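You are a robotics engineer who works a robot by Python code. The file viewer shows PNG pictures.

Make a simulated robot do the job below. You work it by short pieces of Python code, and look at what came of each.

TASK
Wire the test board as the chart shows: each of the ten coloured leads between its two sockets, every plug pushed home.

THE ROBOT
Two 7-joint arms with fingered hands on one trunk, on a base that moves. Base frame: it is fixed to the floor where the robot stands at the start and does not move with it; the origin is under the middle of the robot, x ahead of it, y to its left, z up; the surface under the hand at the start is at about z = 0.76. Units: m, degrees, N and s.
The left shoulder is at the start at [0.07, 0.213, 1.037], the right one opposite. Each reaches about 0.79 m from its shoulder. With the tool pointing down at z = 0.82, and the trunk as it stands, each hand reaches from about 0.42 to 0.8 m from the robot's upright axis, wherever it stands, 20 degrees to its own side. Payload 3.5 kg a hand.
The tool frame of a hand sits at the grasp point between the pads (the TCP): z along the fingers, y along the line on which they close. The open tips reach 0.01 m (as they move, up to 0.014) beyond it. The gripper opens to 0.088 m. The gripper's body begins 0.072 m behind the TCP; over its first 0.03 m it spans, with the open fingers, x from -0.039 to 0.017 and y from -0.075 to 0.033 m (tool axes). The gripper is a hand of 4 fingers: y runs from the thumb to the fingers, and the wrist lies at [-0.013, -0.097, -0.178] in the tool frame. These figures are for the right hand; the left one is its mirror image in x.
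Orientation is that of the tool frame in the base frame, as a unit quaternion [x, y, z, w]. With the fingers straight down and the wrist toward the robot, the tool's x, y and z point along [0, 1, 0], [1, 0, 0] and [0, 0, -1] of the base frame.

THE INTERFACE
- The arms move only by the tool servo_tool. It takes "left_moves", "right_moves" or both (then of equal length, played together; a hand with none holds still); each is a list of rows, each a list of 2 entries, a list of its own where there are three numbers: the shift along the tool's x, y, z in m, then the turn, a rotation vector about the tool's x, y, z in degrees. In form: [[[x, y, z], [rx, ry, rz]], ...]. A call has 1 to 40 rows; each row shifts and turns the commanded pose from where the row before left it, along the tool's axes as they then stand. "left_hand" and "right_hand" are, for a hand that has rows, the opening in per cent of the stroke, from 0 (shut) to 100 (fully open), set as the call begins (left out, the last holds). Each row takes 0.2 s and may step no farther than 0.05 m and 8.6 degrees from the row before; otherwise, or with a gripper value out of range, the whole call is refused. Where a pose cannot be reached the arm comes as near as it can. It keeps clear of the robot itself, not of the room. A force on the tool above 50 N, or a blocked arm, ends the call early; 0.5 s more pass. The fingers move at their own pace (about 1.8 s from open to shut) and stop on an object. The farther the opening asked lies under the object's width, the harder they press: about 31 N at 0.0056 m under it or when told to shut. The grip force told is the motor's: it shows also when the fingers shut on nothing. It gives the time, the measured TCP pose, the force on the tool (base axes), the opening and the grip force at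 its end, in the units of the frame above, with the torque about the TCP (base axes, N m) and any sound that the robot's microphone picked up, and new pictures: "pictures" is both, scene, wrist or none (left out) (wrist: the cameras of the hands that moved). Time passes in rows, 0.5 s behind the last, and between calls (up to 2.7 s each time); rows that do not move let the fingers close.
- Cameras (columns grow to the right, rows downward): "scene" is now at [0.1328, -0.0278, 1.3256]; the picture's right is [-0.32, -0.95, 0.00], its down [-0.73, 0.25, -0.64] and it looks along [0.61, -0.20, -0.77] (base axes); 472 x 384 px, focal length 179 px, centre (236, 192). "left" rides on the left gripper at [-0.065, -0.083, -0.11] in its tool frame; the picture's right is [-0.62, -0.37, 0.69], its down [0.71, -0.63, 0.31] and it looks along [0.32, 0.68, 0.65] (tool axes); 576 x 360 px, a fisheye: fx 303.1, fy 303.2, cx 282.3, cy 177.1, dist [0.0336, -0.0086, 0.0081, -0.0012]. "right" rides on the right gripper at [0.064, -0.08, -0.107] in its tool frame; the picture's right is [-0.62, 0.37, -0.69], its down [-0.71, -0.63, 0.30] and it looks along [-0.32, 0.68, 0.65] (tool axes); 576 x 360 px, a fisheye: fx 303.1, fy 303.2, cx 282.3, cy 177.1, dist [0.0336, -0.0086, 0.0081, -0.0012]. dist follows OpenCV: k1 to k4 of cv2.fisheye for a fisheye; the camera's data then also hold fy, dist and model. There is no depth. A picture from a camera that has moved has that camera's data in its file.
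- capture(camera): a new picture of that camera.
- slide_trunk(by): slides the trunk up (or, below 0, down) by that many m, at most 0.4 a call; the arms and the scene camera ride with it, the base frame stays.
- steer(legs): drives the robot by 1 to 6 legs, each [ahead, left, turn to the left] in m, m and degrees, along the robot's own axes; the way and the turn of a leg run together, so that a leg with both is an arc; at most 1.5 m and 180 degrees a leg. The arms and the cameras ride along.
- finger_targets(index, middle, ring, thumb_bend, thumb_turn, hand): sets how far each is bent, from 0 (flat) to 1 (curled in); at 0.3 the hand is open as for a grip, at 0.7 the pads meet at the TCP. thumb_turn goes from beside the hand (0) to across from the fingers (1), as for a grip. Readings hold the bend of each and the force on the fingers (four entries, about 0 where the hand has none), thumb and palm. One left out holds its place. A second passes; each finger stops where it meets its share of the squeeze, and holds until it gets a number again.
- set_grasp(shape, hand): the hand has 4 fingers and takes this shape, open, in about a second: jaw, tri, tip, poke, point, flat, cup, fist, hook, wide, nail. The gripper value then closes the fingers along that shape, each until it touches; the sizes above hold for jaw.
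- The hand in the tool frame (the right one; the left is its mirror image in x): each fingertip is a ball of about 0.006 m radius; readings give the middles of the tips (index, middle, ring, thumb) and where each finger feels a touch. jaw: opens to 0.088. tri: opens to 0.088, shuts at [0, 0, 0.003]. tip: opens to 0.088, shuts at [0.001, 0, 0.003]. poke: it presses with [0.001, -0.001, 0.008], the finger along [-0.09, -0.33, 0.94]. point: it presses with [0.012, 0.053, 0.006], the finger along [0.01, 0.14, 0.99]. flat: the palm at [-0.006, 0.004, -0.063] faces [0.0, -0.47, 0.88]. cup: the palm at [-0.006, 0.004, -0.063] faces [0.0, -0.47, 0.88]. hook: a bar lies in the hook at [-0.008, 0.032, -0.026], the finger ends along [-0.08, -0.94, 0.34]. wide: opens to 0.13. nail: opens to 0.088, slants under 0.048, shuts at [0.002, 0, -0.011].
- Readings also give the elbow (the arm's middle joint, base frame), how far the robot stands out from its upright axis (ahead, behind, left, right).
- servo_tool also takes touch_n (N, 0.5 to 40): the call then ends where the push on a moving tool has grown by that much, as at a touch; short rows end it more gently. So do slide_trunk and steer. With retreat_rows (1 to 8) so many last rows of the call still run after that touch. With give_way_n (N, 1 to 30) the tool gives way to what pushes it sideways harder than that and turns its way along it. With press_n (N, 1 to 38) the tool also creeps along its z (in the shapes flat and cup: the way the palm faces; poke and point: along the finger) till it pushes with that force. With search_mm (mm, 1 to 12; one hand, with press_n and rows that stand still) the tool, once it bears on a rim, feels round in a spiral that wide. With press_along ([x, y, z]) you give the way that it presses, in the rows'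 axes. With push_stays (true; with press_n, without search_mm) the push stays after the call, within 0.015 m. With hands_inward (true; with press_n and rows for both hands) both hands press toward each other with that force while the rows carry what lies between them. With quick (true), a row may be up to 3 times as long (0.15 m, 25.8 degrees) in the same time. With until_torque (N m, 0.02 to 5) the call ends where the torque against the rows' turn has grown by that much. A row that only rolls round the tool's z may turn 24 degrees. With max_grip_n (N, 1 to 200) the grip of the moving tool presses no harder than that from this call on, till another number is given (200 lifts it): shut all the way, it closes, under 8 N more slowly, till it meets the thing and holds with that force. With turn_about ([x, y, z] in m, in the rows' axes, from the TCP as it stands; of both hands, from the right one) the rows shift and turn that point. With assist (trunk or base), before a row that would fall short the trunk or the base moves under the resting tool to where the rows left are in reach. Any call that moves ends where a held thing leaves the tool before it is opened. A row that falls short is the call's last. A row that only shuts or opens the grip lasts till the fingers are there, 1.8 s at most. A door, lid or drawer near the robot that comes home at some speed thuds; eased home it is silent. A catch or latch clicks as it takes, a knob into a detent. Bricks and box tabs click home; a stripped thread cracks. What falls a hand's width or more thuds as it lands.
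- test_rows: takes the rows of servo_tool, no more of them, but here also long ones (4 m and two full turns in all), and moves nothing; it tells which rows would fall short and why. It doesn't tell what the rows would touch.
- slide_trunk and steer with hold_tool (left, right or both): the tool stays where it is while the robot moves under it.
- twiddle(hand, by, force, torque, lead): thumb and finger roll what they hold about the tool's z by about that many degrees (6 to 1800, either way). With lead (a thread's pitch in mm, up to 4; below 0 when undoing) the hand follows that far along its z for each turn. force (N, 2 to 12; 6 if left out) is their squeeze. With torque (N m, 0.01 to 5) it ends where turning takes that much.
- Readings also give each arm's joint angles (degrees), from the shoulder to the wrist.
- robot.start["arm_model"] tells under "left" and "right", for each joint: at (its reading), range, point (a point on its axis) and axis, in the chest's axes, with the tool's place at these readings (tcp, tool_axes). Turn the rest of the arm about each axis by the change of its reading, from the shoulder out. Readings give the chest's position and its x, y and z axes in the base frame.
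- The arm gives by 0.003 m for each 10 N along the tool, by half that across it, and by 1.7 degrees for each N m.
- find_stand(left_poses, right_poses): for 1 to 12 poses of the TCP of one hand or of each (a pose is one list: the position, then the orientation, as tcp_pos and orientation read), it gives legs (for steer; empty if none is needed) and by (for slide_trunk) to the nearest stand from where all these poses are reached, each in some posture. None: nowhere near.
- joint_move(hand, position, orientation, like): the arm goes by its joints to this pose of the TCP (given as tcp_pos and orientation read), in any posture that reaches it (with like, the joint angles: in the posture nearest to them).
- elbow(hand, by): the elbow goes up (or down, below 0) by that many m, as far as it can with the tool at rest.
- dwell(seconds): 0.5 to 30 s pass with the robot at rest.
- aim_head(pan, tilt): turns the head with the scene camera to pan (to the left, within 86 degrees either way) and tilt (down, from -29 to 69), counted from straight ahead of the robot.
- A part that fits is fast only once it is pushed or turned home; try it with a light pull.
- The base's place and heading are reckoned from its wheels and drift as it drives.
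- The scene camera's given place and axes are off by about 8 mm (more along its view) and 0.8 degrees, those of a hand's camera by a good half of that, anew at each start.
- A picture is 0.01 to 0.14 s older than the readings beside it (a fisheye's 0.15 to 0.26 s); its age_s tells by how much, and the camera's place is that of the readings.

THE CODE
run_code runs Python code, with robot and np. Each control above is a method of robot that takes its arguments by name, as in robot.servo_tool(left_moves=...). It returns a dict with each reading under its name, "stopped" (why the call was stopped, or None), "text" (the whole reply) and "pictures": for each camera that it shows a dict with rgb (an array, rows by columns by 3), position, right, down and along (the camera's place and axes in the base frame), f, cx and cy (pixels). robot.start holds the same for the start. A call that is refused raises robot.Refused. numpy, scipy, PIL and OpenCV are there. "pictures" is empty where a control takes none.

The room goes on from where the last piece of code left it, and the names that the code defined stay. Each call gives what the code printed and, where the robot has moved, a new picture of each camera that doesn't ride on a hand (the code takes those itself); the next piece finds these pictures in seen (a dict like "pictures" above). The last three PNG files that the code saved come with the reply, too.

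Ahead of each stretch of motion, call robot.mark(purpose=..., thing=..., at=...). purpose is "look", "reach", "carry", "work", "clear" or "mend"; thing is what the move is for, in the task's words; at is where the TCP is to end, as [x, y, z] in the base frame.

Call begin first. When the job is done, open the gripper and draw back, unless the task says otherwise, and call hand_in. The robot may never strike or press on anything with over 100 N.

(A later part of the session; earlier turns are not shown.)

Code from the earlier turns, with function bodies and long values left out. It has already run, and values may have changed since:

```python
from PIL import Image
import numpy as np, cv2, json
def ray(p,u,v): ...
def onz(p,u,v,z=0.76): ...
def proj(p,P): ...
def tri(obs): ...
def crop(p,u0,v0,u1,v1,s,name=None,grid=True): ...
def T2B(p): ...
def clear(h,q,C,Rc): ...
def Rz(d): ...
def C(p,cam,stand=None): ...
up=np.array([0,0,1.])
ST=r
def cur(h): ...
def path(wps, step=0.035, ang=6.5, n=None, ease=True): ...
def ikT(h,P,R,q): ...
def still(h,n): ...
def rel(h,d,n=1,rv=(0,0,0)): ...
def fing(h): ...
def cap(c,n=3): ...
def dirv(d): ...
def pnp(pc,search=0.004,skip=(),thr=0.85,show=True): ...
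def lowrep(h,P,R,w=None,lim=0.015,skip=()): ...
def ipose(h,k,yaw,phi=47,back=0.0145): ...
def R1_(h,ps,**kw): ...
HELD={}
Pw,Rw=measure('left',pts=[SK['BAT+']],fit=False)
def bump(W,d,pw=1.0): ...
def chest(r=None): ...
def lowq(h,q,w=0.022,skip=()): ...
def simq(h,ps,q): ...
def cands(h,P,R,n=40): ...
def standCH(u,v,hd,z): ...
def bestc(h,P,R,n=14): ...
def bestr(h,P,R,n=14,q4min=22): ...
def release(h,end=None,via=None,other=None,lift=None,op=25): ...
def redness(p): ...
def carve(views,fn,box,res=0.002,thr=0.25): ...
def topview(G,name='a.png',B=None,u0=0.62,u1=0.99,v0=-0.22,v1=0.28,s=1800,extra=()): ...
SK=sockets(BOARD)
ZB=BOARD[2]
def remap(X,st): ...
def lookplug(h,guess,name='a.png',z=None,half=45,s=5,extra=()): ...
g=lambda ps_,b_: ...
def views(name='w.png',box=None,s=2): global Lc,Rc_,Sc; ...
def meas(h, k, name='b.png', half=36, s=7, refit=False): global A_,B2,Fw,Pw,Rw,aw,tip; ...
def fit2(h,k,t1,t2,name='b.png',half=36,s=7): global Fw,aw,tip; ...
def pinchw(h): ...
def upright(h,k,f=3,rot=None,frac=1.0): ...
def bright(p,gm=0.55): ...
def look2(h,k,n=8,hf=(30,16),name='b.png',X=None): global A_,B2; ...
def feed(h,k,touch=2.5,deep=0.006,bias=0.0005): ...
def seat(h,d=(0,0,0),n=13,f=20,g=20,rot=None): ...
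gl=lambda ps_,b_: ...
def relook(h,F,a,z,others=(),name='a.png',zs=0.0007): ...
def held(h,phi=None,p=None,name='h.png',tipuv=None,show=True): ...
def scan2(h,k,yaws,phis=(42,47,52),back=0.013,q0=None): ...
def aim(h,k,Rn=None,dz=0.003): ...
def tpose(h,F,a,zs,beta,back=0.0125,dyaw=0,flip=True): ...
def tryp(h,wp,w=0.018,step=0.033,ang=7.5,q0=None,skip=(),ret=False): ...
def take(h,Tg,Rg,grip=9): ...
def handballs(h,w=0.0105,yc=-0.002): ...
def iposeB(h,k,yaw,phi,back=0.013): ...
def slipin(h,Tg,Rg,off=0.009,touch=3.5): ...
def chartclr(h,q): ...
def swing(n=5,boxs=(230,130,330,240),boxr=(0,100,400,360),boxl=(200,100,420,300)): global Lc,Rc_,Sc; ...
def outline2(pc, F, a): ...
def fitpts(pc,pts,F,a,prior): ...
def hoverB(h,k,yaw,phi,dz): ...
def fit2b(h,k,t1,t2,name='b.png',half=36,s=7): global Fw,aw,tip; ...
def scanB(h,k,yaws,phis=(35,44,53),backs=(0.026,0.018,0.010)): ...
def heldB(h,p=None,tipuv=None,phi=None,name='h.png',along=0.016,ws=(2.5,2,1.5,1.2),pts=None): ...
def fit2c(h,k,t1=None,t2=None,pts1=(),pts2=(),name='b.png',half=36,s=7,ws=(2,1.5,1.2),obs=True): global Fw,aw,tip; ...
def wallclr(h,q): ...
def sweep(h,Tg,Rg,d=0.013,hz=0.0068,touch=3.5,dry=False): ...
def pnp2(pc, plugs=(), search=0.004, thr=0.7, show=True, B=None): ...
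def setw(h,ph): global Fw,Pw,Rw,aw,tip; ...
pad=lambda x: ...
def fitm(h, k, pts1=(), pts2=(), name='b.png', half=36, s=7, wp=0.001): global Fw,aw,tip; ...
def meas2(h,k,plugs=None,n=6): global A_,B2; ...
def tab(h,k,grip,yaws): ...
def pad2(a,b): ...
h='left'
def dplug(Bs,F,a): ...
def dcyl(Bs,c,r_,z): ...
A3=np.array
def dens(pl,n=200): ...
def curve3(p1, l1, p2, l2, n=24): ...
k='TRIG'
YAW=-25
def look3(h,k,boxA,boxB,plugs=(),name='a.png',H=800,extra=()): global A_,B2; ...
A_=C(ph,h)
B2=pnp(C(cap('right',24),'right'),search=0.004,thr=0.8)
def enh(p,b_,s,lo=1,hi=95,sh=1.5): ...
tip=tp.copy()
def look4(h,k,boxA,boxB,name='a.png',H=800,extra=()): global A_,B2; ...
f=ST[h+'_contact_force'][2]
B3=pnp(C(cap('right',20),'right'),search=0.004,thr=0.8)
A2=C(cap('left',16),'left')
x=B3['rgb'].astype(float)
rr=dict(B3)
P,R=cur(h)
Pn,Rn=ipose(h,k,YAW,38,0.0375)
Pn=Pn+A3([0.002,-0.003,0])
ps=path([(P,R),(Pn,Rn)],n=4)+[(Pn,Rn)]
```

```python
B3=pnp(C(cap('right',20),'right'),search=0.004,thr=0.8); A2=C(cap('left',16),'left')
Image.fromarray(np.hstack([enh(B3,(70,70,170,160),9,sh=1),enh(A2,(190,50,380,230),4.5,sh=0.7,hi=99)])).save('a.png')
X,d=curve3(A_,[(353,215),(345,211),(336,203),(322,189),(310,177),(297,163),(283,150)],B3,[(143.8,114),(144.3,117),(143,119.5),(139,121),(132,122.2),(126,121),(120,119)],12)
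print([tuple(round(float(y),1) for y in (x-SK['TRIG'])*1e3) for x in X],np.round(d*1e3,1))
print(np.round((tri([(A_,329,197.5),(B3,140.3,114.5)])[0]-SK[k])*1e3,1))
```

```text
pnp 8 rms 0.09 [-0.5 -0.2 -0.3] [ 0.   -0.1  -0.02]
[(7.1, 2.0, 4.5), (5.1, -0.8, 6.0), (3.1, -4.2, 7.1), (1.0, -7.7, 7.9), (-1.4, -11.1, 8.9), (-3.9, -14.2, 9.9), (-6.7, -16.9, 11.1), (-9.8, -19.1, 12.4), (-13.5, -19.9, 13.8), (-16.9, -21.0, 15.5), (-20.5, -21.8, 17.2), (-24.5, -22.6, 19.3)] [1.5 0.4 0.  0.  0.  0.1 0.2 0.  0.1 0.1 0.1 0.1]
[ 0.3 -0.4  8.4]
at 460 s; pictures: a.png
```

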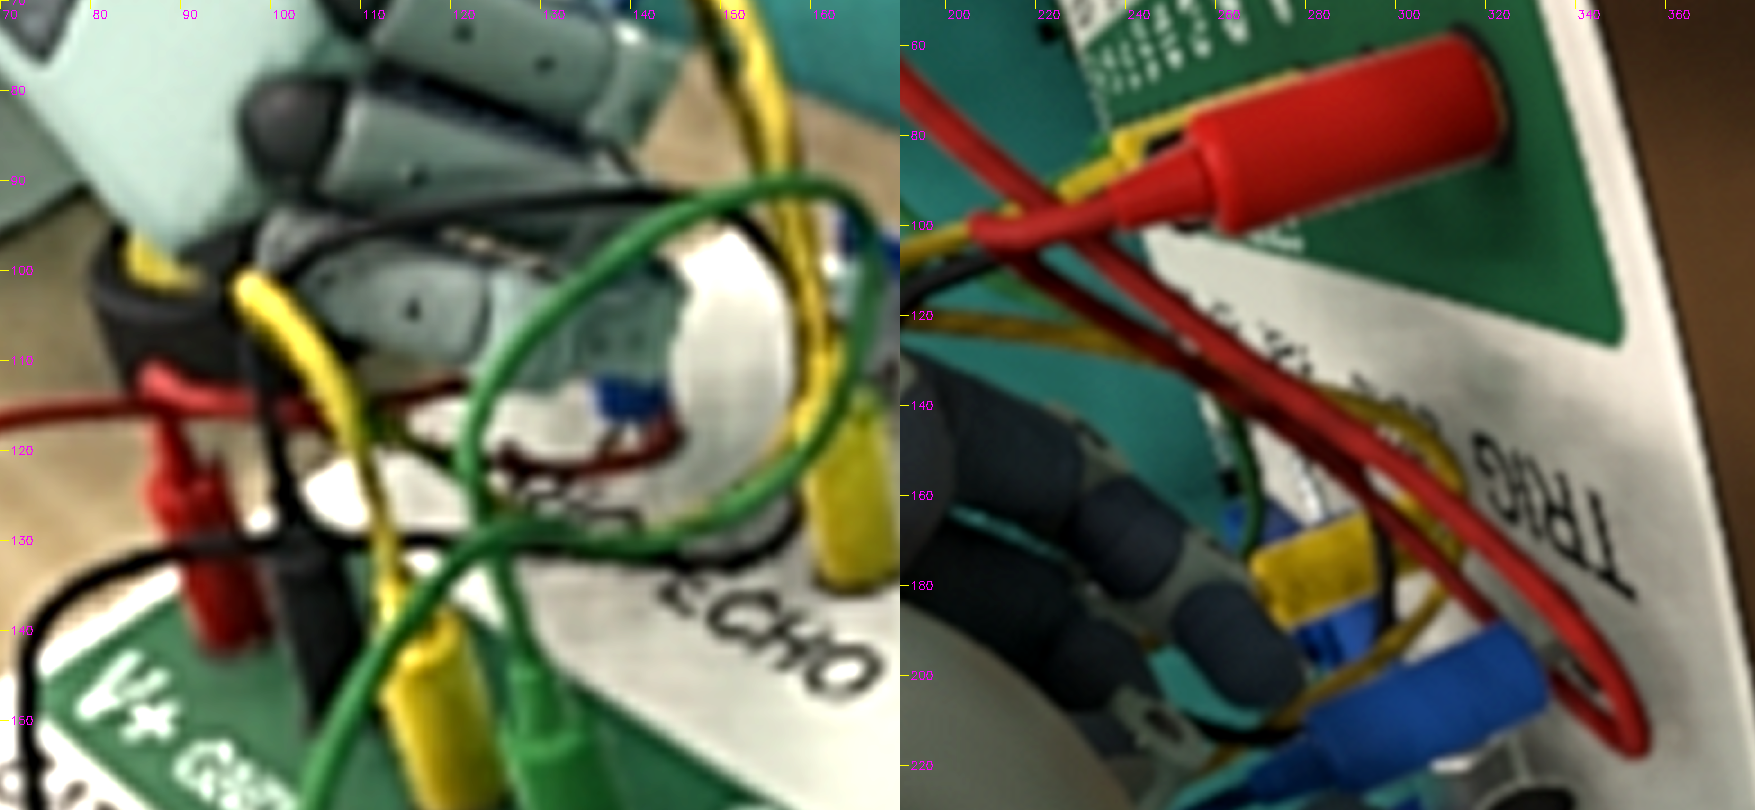

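```python
P,R=cur(h); Pn,Rn=ipose(h,k,YAW,46,0.0135); Pn=Pn+A3([0.0006,-0.0004,0])-0.0015*Rn[:,1]
print(lowrep(h,Pn,Rn,0.04,lim=0.01,skip=(k,)))
ps=path([(P,R),(Pn+0.012*up,Rn),(Pn,Rn)],n=5)+[(Pn,Rn)]
r=R1_(h,ps); fing(h)
r=R1_(h,still(h,3),**{h+'_hand':42}); fing(h)
look4(h,k,(240,160,340,260),(118,96,162,140))
```

```text
{'board': (0.007, 16)}
t 462.0 stopped None base [0.3423, 0.1115, -18.5] chest [0.3396, 0.1092, 1.2662]
left T [0.8577 0.1386 0.8081] F [-2.7, 0.6, 11.7] w 0.0178 gf 0.1 q [76.1, -8.3, -3.3, 47.4, -47.3, 4.9, -107.7] elbT [0.652 0.359 1.168]
  err left [-1.1 -2.3  4.9] [-0.4  0.  -0. ]
left ff [0.0, 7.3, 0.0, 0.1, 0.4, 0.0] tips [-0.0013, 0.0157, -0.0093] [-0.0022, -0.0148, -0.0115] ['left_touch: [-, [0.0074, -0.0002, -0.0224], -, [-0.0012, -0.009, -0.01]]']
t 464.7 stopped None base [0.3423, 0.1115, -18.5] chest [0.343, 0.1067, 1.2653]
left T [0.8583 0.1382 0.8087] F [0.2, -0.4, 0.6] w 0.0393 gf 0.0 q [77.2, -8.6, -3.4, 49.3, -47.3, 5.8, -108.1] elbT [0.655 0.355 1.173]
  err left [ 0.5 -0.4  0.6] [0. 0. 0.]
left ff [0.0, 0.0, 0.1, 0.0, 0.0, 0.1] tips [-0.0008, 0.0263, -0.0102] [-0.0017, -0.025, -0.0117] []
pose diff [-1.  -0.7  0.1]
pnp 9 rms 0.10 [-0.5 -0.4 -0.7] [-0.01 -0.12 -0.  ]
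pinch [-0.9 -5.  19.8]
at 465 s; pictures: scene, a.png
```

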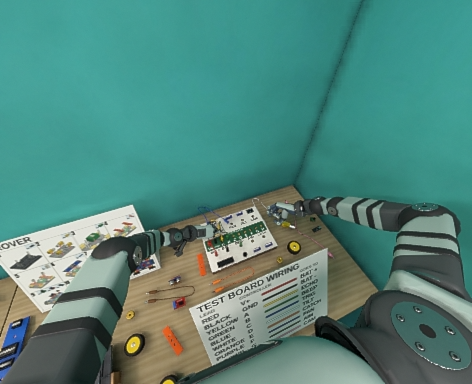

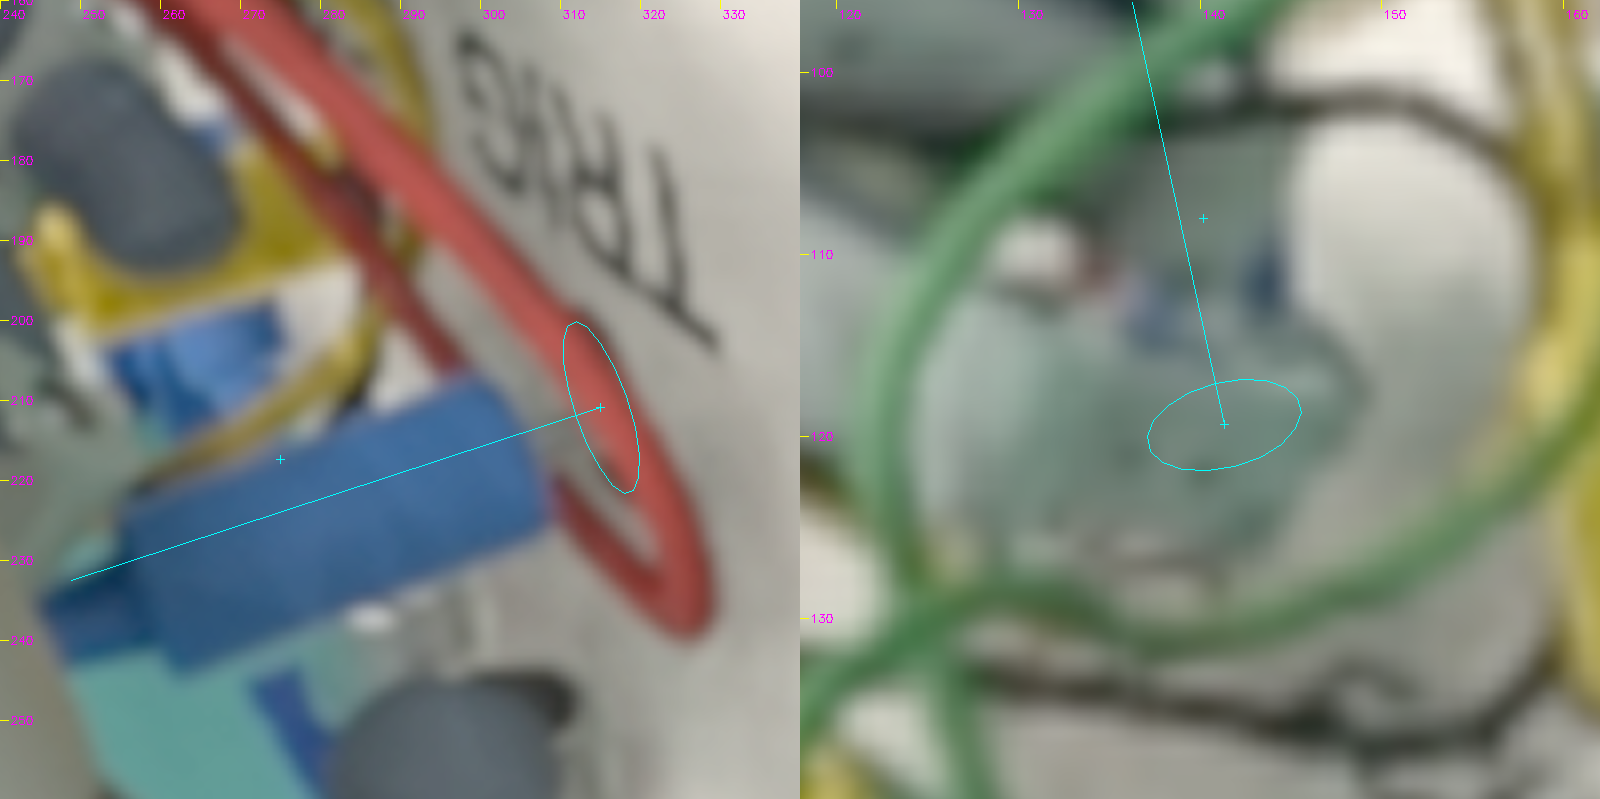

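```python
P,R=cur(h); Y2=-21; Pn,Rn=ipose(h,k,Y2,35,0.012); Pn=Pn+A3([0.0008,0.0003,0])-0.001*Rn[:,1]-0.0075*dirv(Y2)
print(lowrep(h,Pn,Rn,0.02,lim=0.01,skip=(k,)))
ps=path([(P,R),(Pn+0.010*up,Rn)],n=4)+[(Pn+0.010*up,Rn)]*2+[(Pn+0.001*z*up,Rn) for z in (7,4,2,0,0)]
r=R1_(h,ps,**{h+'_hand':19},touch_n=4); fing(h)
look4(h,k,(240,160,340,260),(118,96,162,140))
```

```text
{'board': (0.005, 17), 'V+': (-0.0, 9), 'GND': (0.002, 31)}
t 465.7 stopped stopped in row 2 (left hand): the force on the tool changed by as much as was asked; the commanded pose now lies on the row's line, as far along as the tool got base [0.3423, 0.1115, -18.5] chest [0.3425, 0.1067, 1.2653]
left T [0.8576 0.138  0.8088] F [-1.5, -0.2, 1.1] w 0.0243 gf 2.5 q [76.8, -8.4, -3.6, 49.1, -47.5, 6.5, -108.6] elbT [0.649 0.355 1.171]
  err left [ 4.5 -5.9  5.3] [ 3.8  9.5 -3.8]
left ff [0.0, 0.4, 0.0, 0.0, 0.1, 0.0] tips [-0.0023, 0.0146, -0.0104] [-0.0008, -0.0192, -0.0123] ['left_touch: [-, [0.0076, 0.0002, -0.0212], -, -]']
pose diff [-0.1  0.5 -0.5]
pnp 9 rms 0.11 [-0.6 -0.4 -0.8] [-0.01 -0.11 -0.01]
pinch [-0.  -1.1 19.3]
at 466 s; pictures: scene, a.png
```

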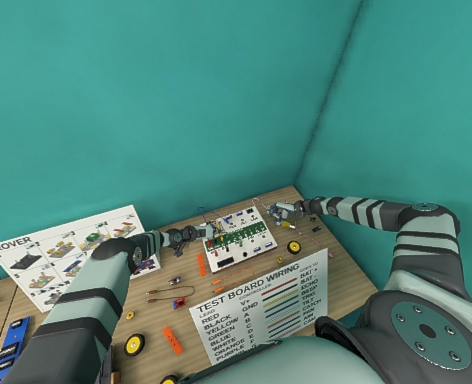

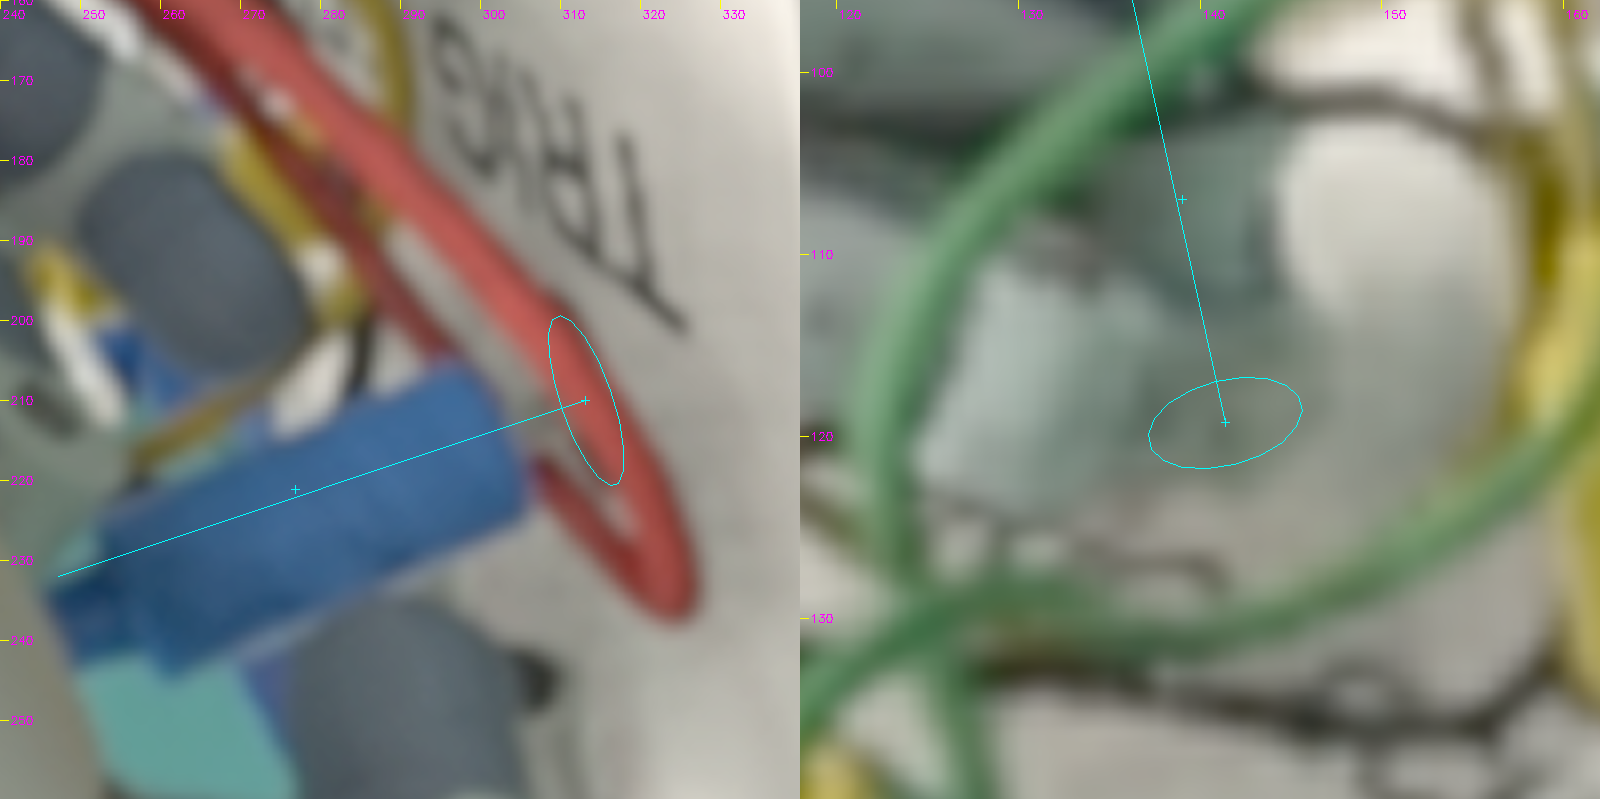

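```python
P,R=cur(h)
ps=[(P-0.003*dirv(Y2)+0.002*up,R)]+path([(P-0.003*dirv(Y2)+0.002*up,R),(Pn+0.010*up,Rn)],n=3)
r=R1_(h,ps,**{h+'_hand':19}); fing(h)
r=R1_(h,[(Pn+0.001*z*up,Rn) for z in (8,6,4,2,0,0)],touch_n=4); fing(h)
look4(h,k,(240,160,340,260),(118,96,162,140))
```

```text
t 467.3 stopped None base [0.3424, 0.1114, -18.5] chest [0.3431, 0.1065, 1.2653]
left T [0.8527 0.1449 0.8153] F [2.0, -0.4, 1.0] w 0.0173 gf 0.0 q [77.3, -8.3, -4.0, 58.2, -50.6, 22.1, -119.5] elbT [0.652 0.356 1.173]
  err left [-0.4  0.9  1.8] [-0.1  0.3  0.2]
left ff [0.1, 0.0, 0.0, 0.0, 0.0, 0.0] tips [-0.0018, 0.0142, -0.01] [-0.0021, -0.0152, -0.0115] []
t 468.7 stopped stopped in row 4 (left hand): the force on the tool changed by as much as was asked; the commanded pose now lies on the row's line, as far along as the tool got base [0.3423, 0.1115, -18.5] chest [0.3429, 0.1067, 1.2653]
left T [0.8533 0.1427 0.8098] F [0.6, -0.7, 2.9] w 0.0169 gf 0.1 q [75.6, -8.1, -4.1, 55.4, -50.8, 21.0, -118.8] elbT [0.649 0.358 1.166]
  err left [ 0.2 -1.2  6.3] [-0.5  0.5 -0.2]
left ff [0.0, 0.0, 0.0, 0.0, 0.1, 0.0] tips [-0.0018, 0.0142, -0.01] [-0.0021, -0.0152, -0.0115] []
pose diff [-0.3  0.2  0.9]
pnp 8 rms 0.12 [-0.3 -0.2 -0.7] [-0.01 -0.11 -0.02]
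pinch [-6.2  1.5 19.4]
at 469 s; pictures: scene, a.png
```

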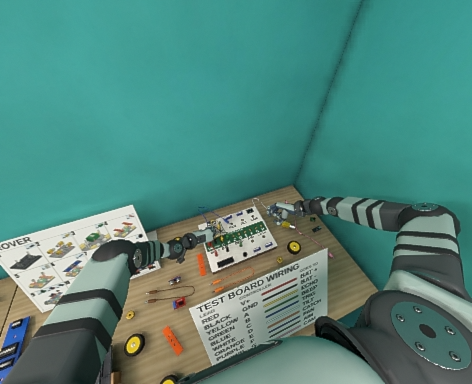

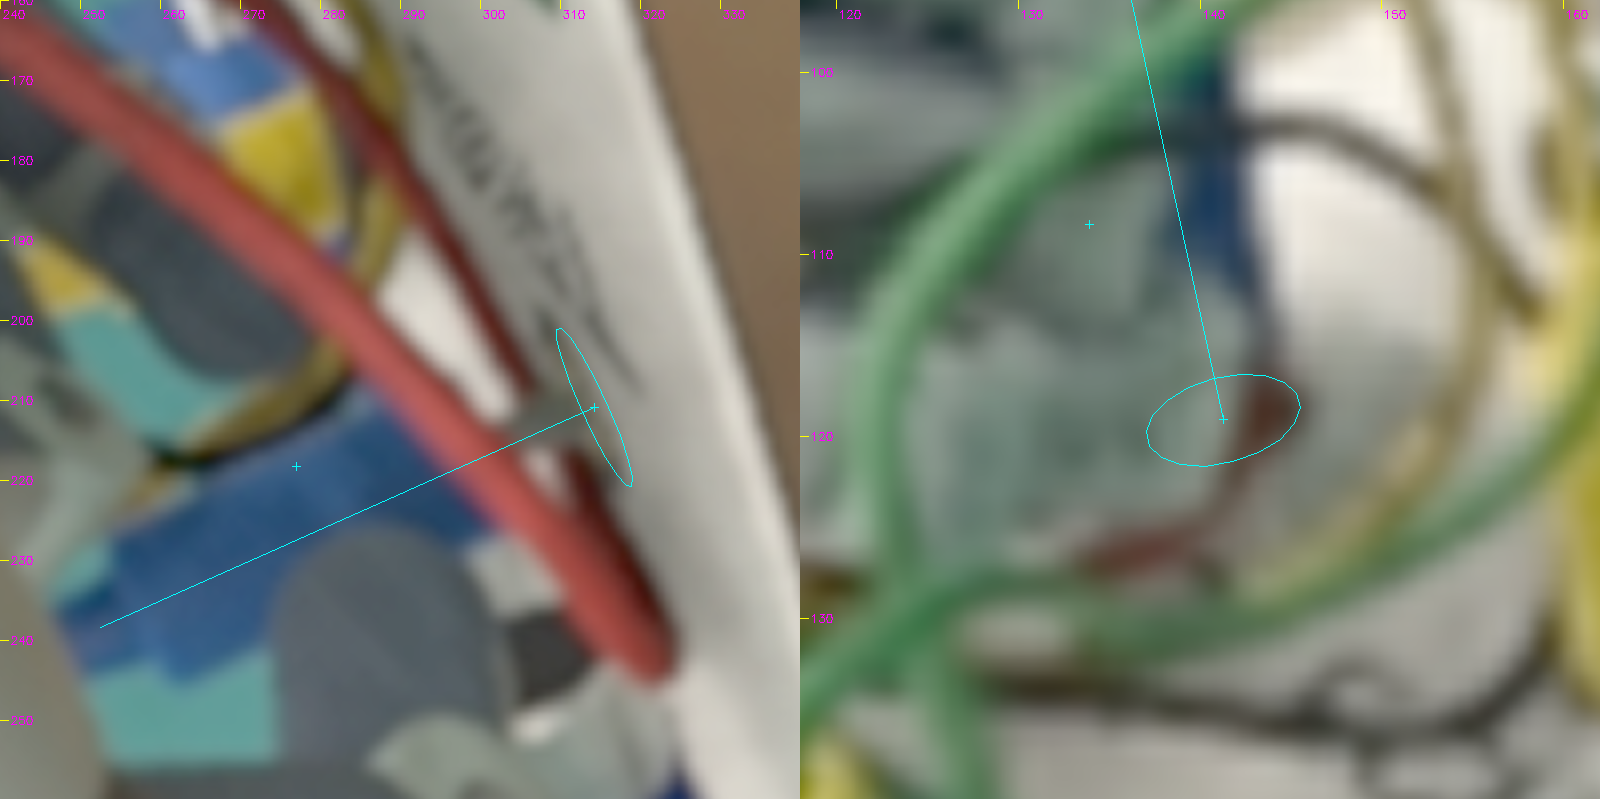

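```python
for yaw in (-10,0,10,20):
    t=''
    for ph,bk in ((33,0.022),(35,0.016),(38,0.012)):
        P_,R_=ipose(h,k,yaw,ph,bk); t+=' | '+str(lowrep(h,P_,R_,0.014,lim=0.008,skip=(k,'board')))
    q,e=ikT(h,P_,R_,A3(ST['left_joint angles'])); print(yaw,t,np.round(q),{a:round(b,3) for a,b in clear(h,q,*chest()).items() if b<0.1})
print([np.round((onz(B2,*x,ZB+0.0017)-SK[k])*1e3,1) for x in ((143.5,115.5),(144,118),(142.5,122),(140,125.3),(135,127))])
```

```text
-10  | {'GND': (0.003, 9)} | {'GND': (0.001, 9)} | {'GND': (0.002, 9)} [  78.  -10.    2.   62.  -38.   28. -113.] {}
0  | {'GND': (0.005, 9)} | {'V+': (0.007, 5), 'GND': (0.004, 9)} | {'V+': (0.006, 5), 'GND': (0.005, 9)} [  79.  -10.    9.   67.  -28.   36. -109.] {}
10  | {'V+': (0.005, 23)} | {'V+': (0.002, 23)} | {'V+': (0.002, 23)} [  79.   -9.   17.   69.  -15.   43. -105.] {}
20  | {'V+': (0.004, 23), 'ECHO': (0.006, 28)} | {'V+': (0.001, 23), 'GND': (0.007, 5), 'ECHO': (0.005, 29)} | {'V+': (0.0, 23), 'GND': (0.007, 5), 'ECHO': (0.004, 29)} [  77.   -8.   28.   69.   -2.   49. -102.] {'chart': 0.091}
[array([5.6, 1.8, 1.7]), array([ 2.4, -3.5,  1.7]), array([-4.5, -9.2,  1.7]), array([-10.9, -12.3,   1.7]), array([-17.1,  -9.7,   1.7])]
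at 469 s; pictures: none, as the robot has not moved
```

```python
P,R=cur(h); Y3=10; off=A3([0.0005,-0.0002,0])
W=[(P,R)]+[(lambda p:(p[0]+off,p[1]))(ipose(h,k,y,33,z)) for y,z in ((-14,0.020),(-2,0.020),(Y3,0.020))]
ps=path(W,step=0.004,ang=5); ps+=[ps[-1]]
r=R1_(h,ps); fing(h)
look4(h,k,(240,160,340,260),(118,96,162,140))
```

```text
t 470.8 stopped None base [0.3423, 0.1115, -18.5] chest [0.3428, 0.1095, 1.2667]
left T [0.8605 0.1485 0.8102] F [-0.9, 5.1, 0.6] w 0.0173 gf 0.1 q [78.1, -9.0, 16.7, 70.3, -19.7, 48.6, -112.0] elbT [0.651 0.34  1.178]
  err left [-0.6  3.4 -1.7] [ 0.5 -0.8 -0.9]
left ff [0.1, 3.2, 0.0, 0.0, 0.0, 0.0] tips [-0.0018, 0.0142, -0.01] [-0.0021, -0.0152, -0.0115] ['left_touch: [-, [0.0082, 0.0042, -0.02], -, -]']
pose diff [-0.4  0.1  0.4]
pnp 9 rms 0.11 [-0.7 -0.3 -0.7] [-0.02 -0.07 -0.05]
pinch [-0.2  2.  18.7]
at 472 s; pictures: scene, a.png
```

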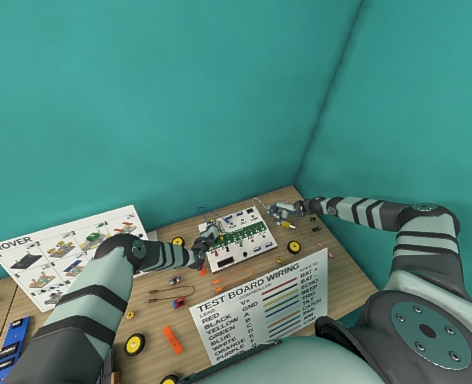

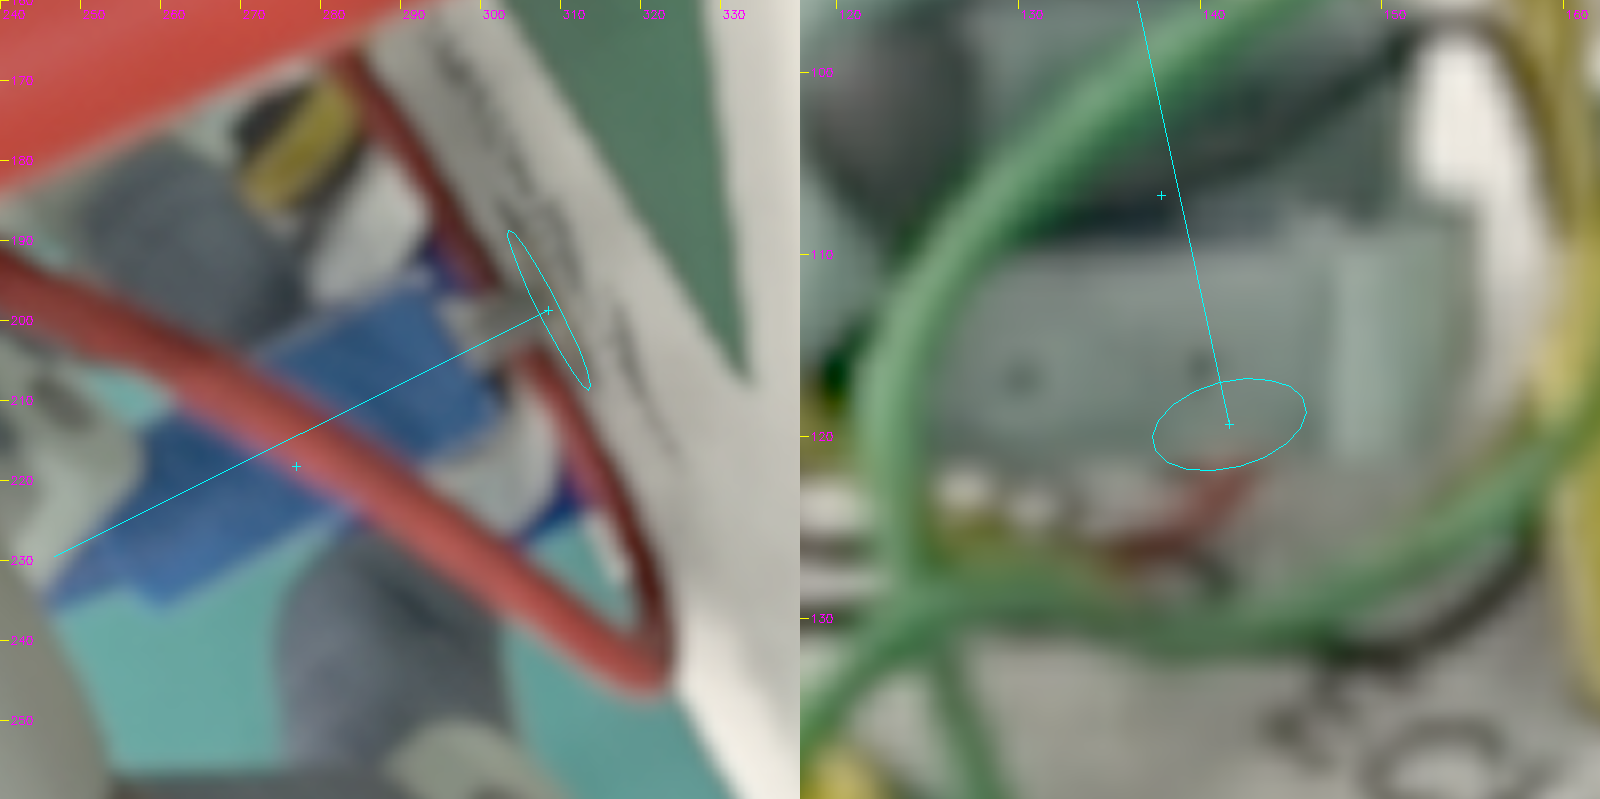

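```python
Pn,Rn=ipose(h,k,Y3,36,0.0245); Pn=Pn+A3([0.0002,0.0005,0])
P,R=cur(h)
ps=path([(P,R),(Pn,Rn)],n=3)+[(Pn,Rn)]
r=R1_(h,ps); fing(h)
r=R1_(h,still(h,3),**{h+'_hand':0},max_grip_n=10); fing(h)
look4(h,k,(240,160,340,260),(118,96,162,140))
held(h,phi=36,name='h.png')
```

```text
t 472.8 stopped None base [0.3423, 0.1115, -18.5] chest [0.3428, 0.1098, 1.2656]
left T [0.8599 0.1467 0.8134] F [-1.3, 5.5, -6.4] w 0.0173 gf 0.1 q [79.8, -7.8, 19.8, 72.0, -16.6, 46.0, -110.1] elbT [0.654 0.345 1.191]
  err left [-0.7  0.9 -2.5] [ 0.3 -0.4 -0.1]
left ff [0.0, 0.4, 0.0, 0.0, 0.0, 0.1] tips [-0.0018, 0.0142, -0.01] [-0.0021, -0.0152, -0.0115] ['left_touch: [-, [0.0113, 0.0031, -0.0202], -, -]']
t 474.6 stopped None base [0.3423, 0.1115, -18.5] chest [0.3429, 0.1095, 1.2656]
left T [0.8605 0.1449 0.8138] F [-0.5, 4.3, 0.2] w 0.007 gf 10.0 q [79.7, -7.8, 19.8, 72.0, -16.6, 46.0, -110.1] elbT [0.654 0.345 1.191]
  err left [ 0.6 -1.8  0.4] [-0.2  0.1  0. ]
left ff [9.2, 0.0, 0.0, 0.0, 7.4, 0.0] tips [-0.0027, 0.0092, -0.0105] [-0.0024, -0.0105, -0.012] ['left_touch: [[-0.004, 0.0052, -0.0073], -, -, [-0.0016, -0.008, -0.0095]]']
pose diff [-0.4  0.4 -0.4]
pnp 8 rms 0.08 [-0.6 -0.2 -0.6] [ 0.02 -0.11 -0.01]
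pinch [ 0.3 -0.9 21. ]
phi 16.7 skew -1.8 off 0.8 along 17.2 [(12, 11)]
at 478 s; pictures: scene, a.png, h.png
```

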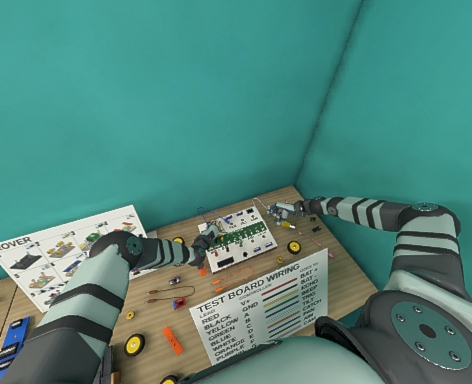

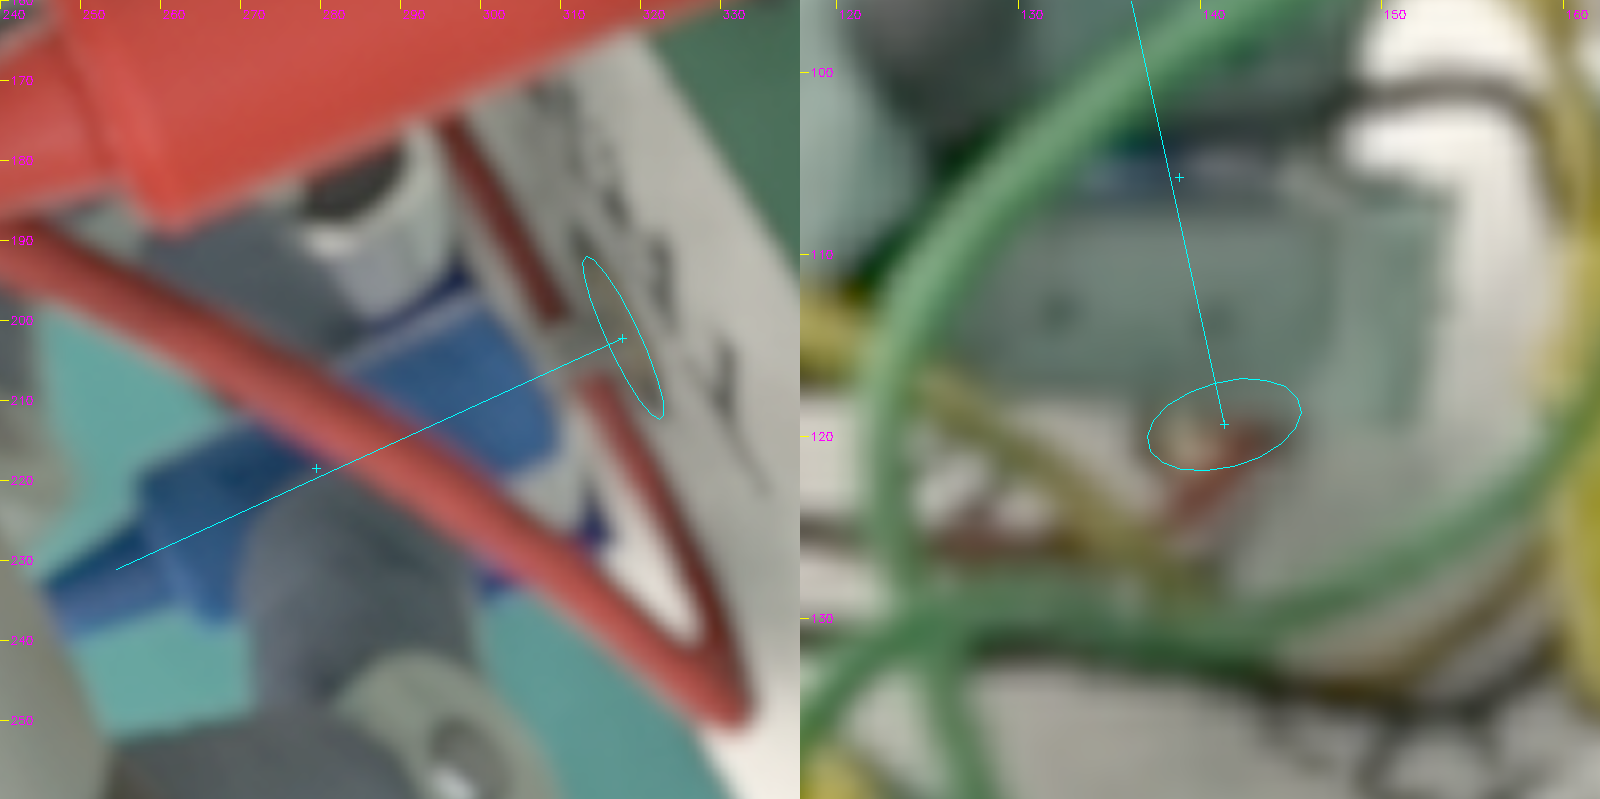

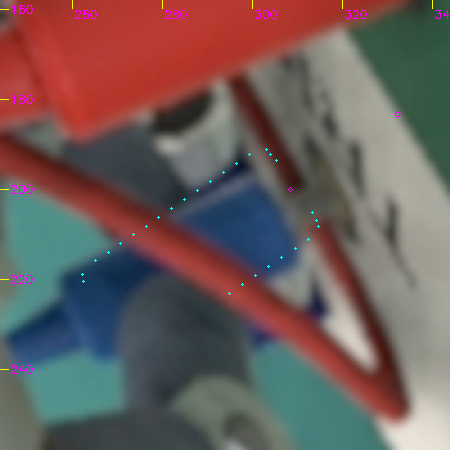

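```python
cw=pinchw(h); F_=SK[k]+0.0063*up; aw=-up; HELD[h]=(Rw.T@(F_-Pw),Rw.T@aw,Rw.T@(cw-Pw))
P,R=cur(h); Y3=-5; c0=SK[k]+(P-Pw); 
def about(P,R,c,deg): return (c+Rz(deg)@(P-c),Rz(deg)@R)
ps=[about(P,R,c0,d) for d in (-4,-10,-15)]; P1,R1=ps[-1]
ps+=[(P1+0.001*z*up,R1) for z in (2,5,8,9.3,9.3)]
r=R1_(h,ps); fing(h)
look4(h,k,(250,150,350,250),(118,96,162,140)); print(np.round((tip-SK[k])*1e3,1),proj(A_,tip),proj(A_,SK[k]))
```

```text
t 482.2 stopped None base [0.3423, 0.1115, -18.5] chest [0.3431, 0.1082, 1.2669]
left T [0.8615 0.141  0.8265] F [-0.1, 0.4, -0.6] w 0.0056 gf 9.8 q [82.3, -8.2, 8.9, 70.2, -33.8, 35.1, -116.5] elbT [0.659 0.35  1.203]
  err left [ 1.4 -1.3  3.4] [-0.3 -0.2  0.7]
left ff [8.2, 0.0, 0.1, 0.1, 8.2, 0.0] tips [-0.0042, 0.0082, -0.0094] [-0.0024, -0.0105, -0.012] ['left_touch: [[-0.0029, 0.0042, -0.0061], -, -, [-0.0019, -0.0072, -0.0084]]']
pose diff [ 0.7 -0.2 -0.5]
pnp 9 rms 0.14 [-0.6  0.  -0.9] [ 0.08 -0.12 -0.02]
pinch [ 3.2 -2.7 33. ]
[ 2.5 -2.2  4.6] [331.71524609 195.68591094] [341.15765868 191.25557123]
at 482 s; pictures: scene, a.png
```

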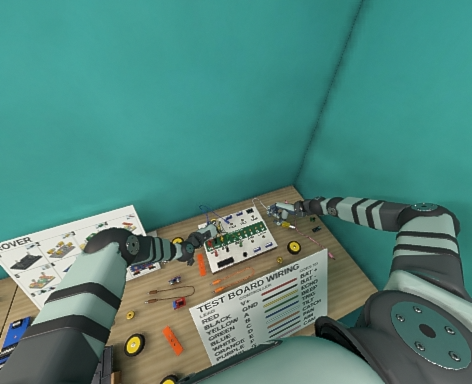

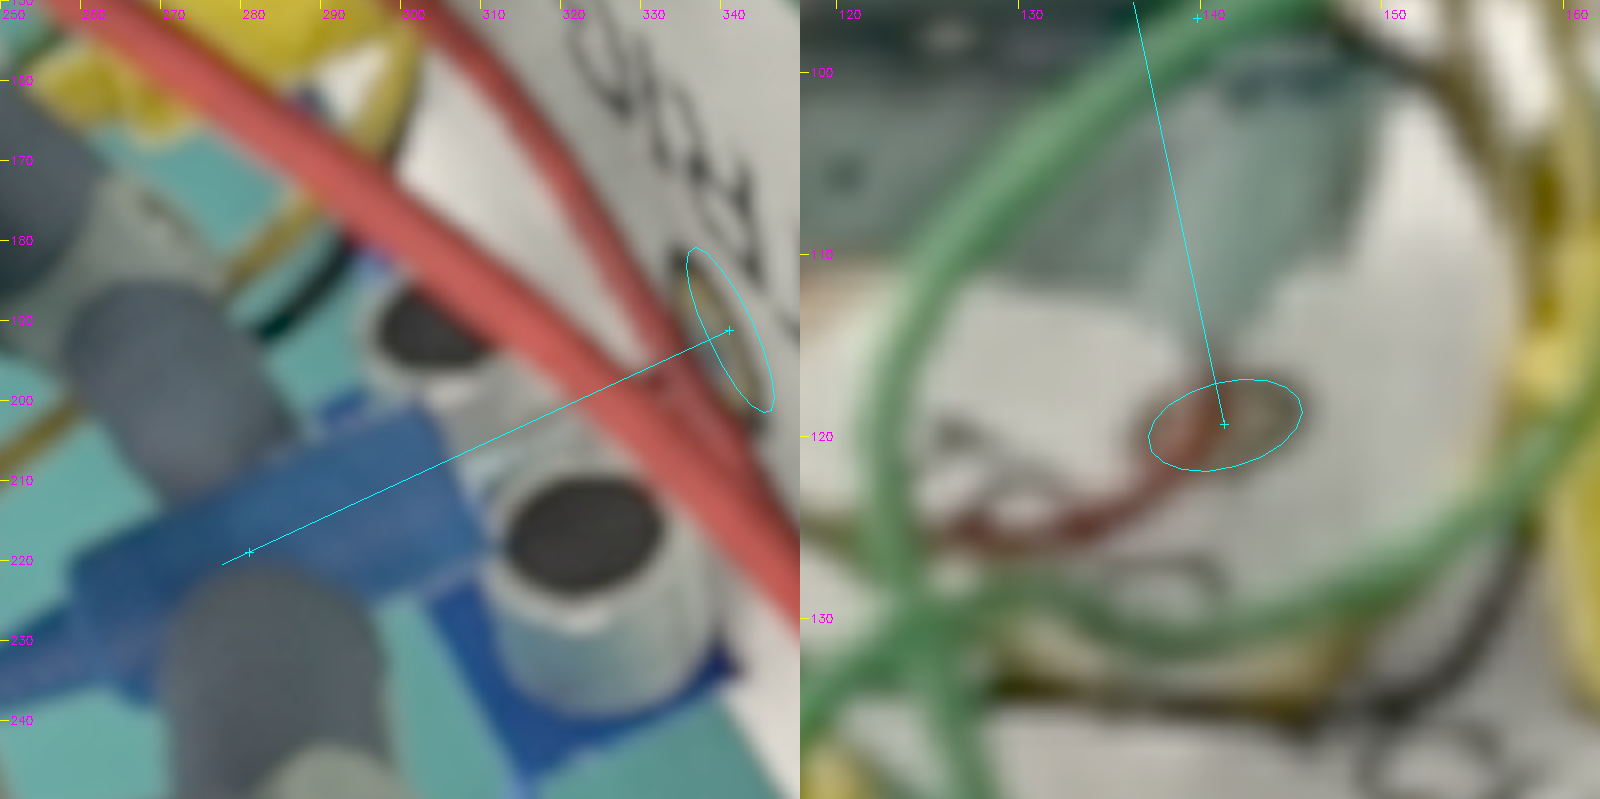

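```python
P,R=cur(h); robot.mark(purpose='mend',thing='sweep the red cord off TRIG',at=list(T2B(P)))
d0=A3([0.0045,-0.0025,0])
r=R1_(h,[(P+d0,R)]*2+[(P+d0-0.001*(i+1)*up,R) for i in range(7)],touch_n=1.5); fing(h)
print(np.round((cur(h)[0]-P)*1e3,1))
look4(h,k,(250,150,350,250),(118,96,162,140)); print(np.round((tip-SK[k])*1e3,1),proj(A_,tip),proj(A_,SK[k]))
```

```text
t 484.7 stopped stopped in row 9 (left hand): the force on the tool changed by as much as was asked; the commanded pose now lies on the row's line, as far along as the tool got base [0.3423, 0.1115, -18.5] chest [0.3428, 0.1083, 1.2668]
left T [0.8668 0.1391 0.8194] F [1.4, 0.5, 0.2] w 0.0053 gf 9.9 q [80.7, -8.5, 8.9, 67.2, -32.9, 33.7, -115.3] elbT [0.66  0.351 1.192]
  err left [ 0.7  0.6 -0.1] [0.1 0.3 0.1]
left ff [8.9, 0.1, 0.0, 0.0, 8.2, 0.0] tips [-0.0042, 0.0082, -0.0094] [-0.0012, -0.011, -0.0126] ['left_touch: [[-0.0032, 0.0038, -0.0066], -, -, [-0.0016, -0.0072, -0.0074]]']
[ 5.2 -1.9 -7.1]
pose diff [-0.6 -0.   0.8]
pnp 7 rms 0.11 [-0.2 -0.1 -0.9] [ 0.04 -0.12 -0.05]
pinch [ 7.3 -4.3 27.4]
[ 6.4 -3.9 -1.2] [331.74376277 195.68873518] [331.82142277 193.10585157]
at 485 s; pictures: scene, a.png
```

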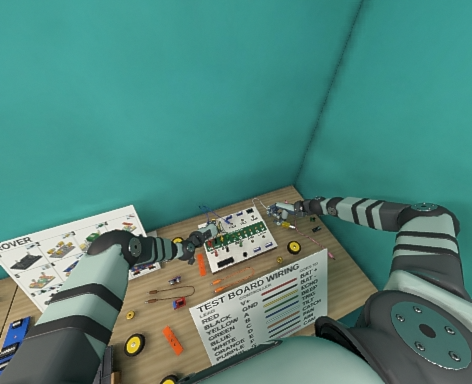

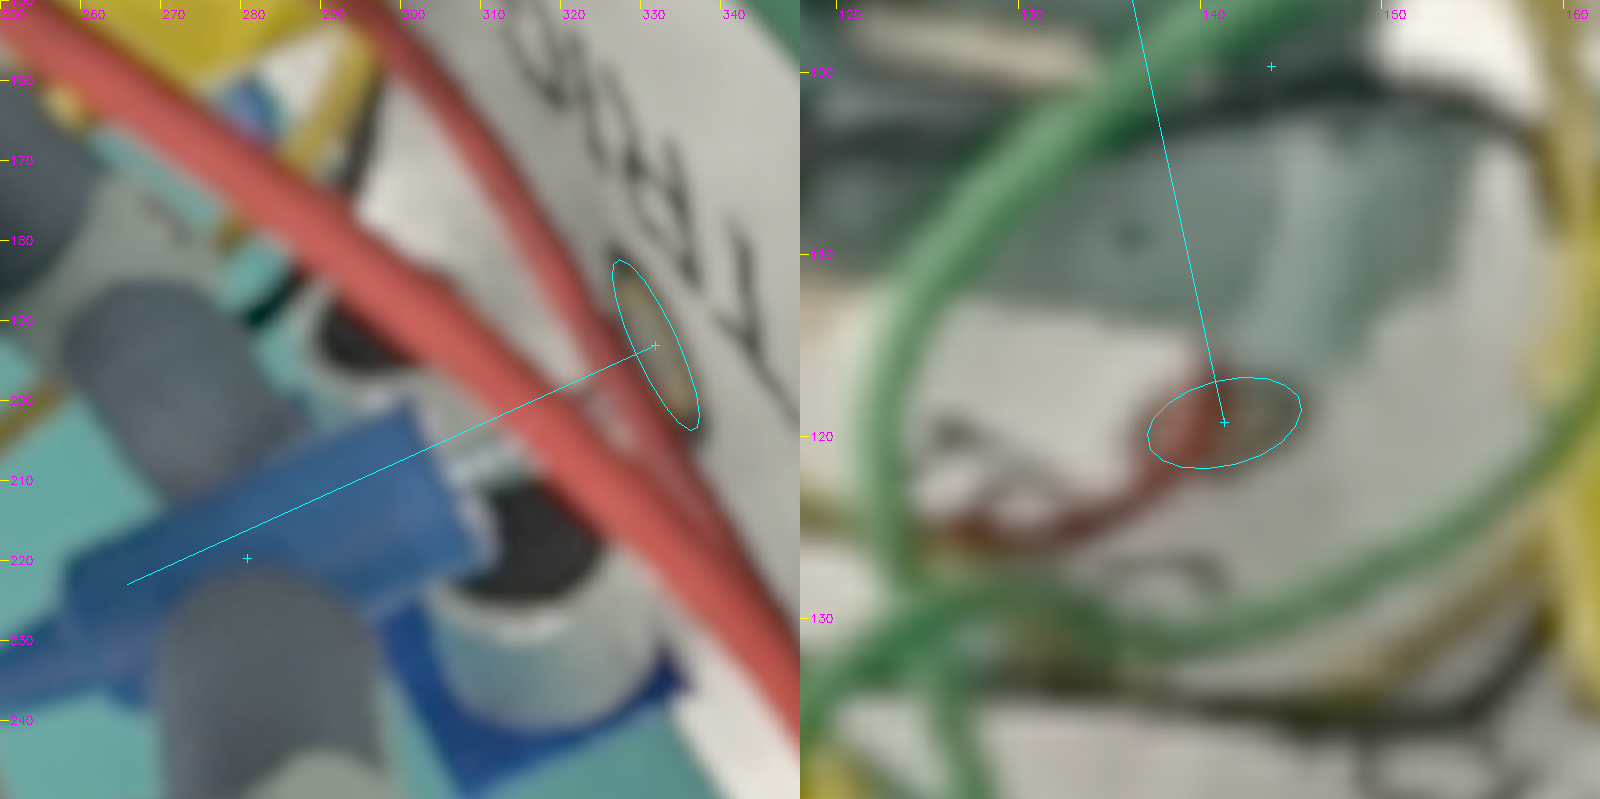

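```python
P,R=cur(h); t0=tip-SK[k]; t0[2]=0; dv=dirv(137)
Pc=P-t0+0.0006*up   # tip over the hole
ps=[(P+0.0006*up+0.003*dv,R)]+[(Pc+s*0.001*dv,R) for s in (0,5,10,14,17,18,14,9,4,1,0,0)]
r=R1_(h,ps); fing(h)
look4(h,k,(250,150,350,250),(118,96,162,140)); print(np.round((tip-SK[k])*1e3,1),proj(A_,tip),proj(A_,SK[k]))
```

```text
t 487.3 stopped None base [0.3423, 0.1115, -18.5] chest [0.3428, 0.1084, 1.2668]
left T [0.8603 0.1436 0.8231] F [0.6, 1.0, 0.6] w 0.0053 gf 10.4 q [81.9, -8.4, 7.9, 70.0, -34.4, 35.4, -116.0] elbT [0.656 0.348 1.198]
  err left [-0.1  0.5  3.1] [ 0.1 -0.1 -0.1]
left ff [8.9, 0.0, 0.0, 0.0, 8.4, 0.0] tips [-0.0042, 0.0082, -0.0094] [-0.0012, -0.011, -0.0126] ['left_touch: [[-0.0024, 0.0043, -0.0066], -, -, [-0.0018, -0.0074, -0.0082]]']
pose diff [-0.1  0.5 -0.4]
pnp 8 rms 0.08 [-0.7  0.3 -0.4] [ 0.12 -0.09  0.04]
pinch [ 1.2  0.7 30.2]
[0.4 1.1 1.3] [331.72456373 195.68776951] [333.01619588 192.84873144]
at 487 s; pictures: scene, a.png
```

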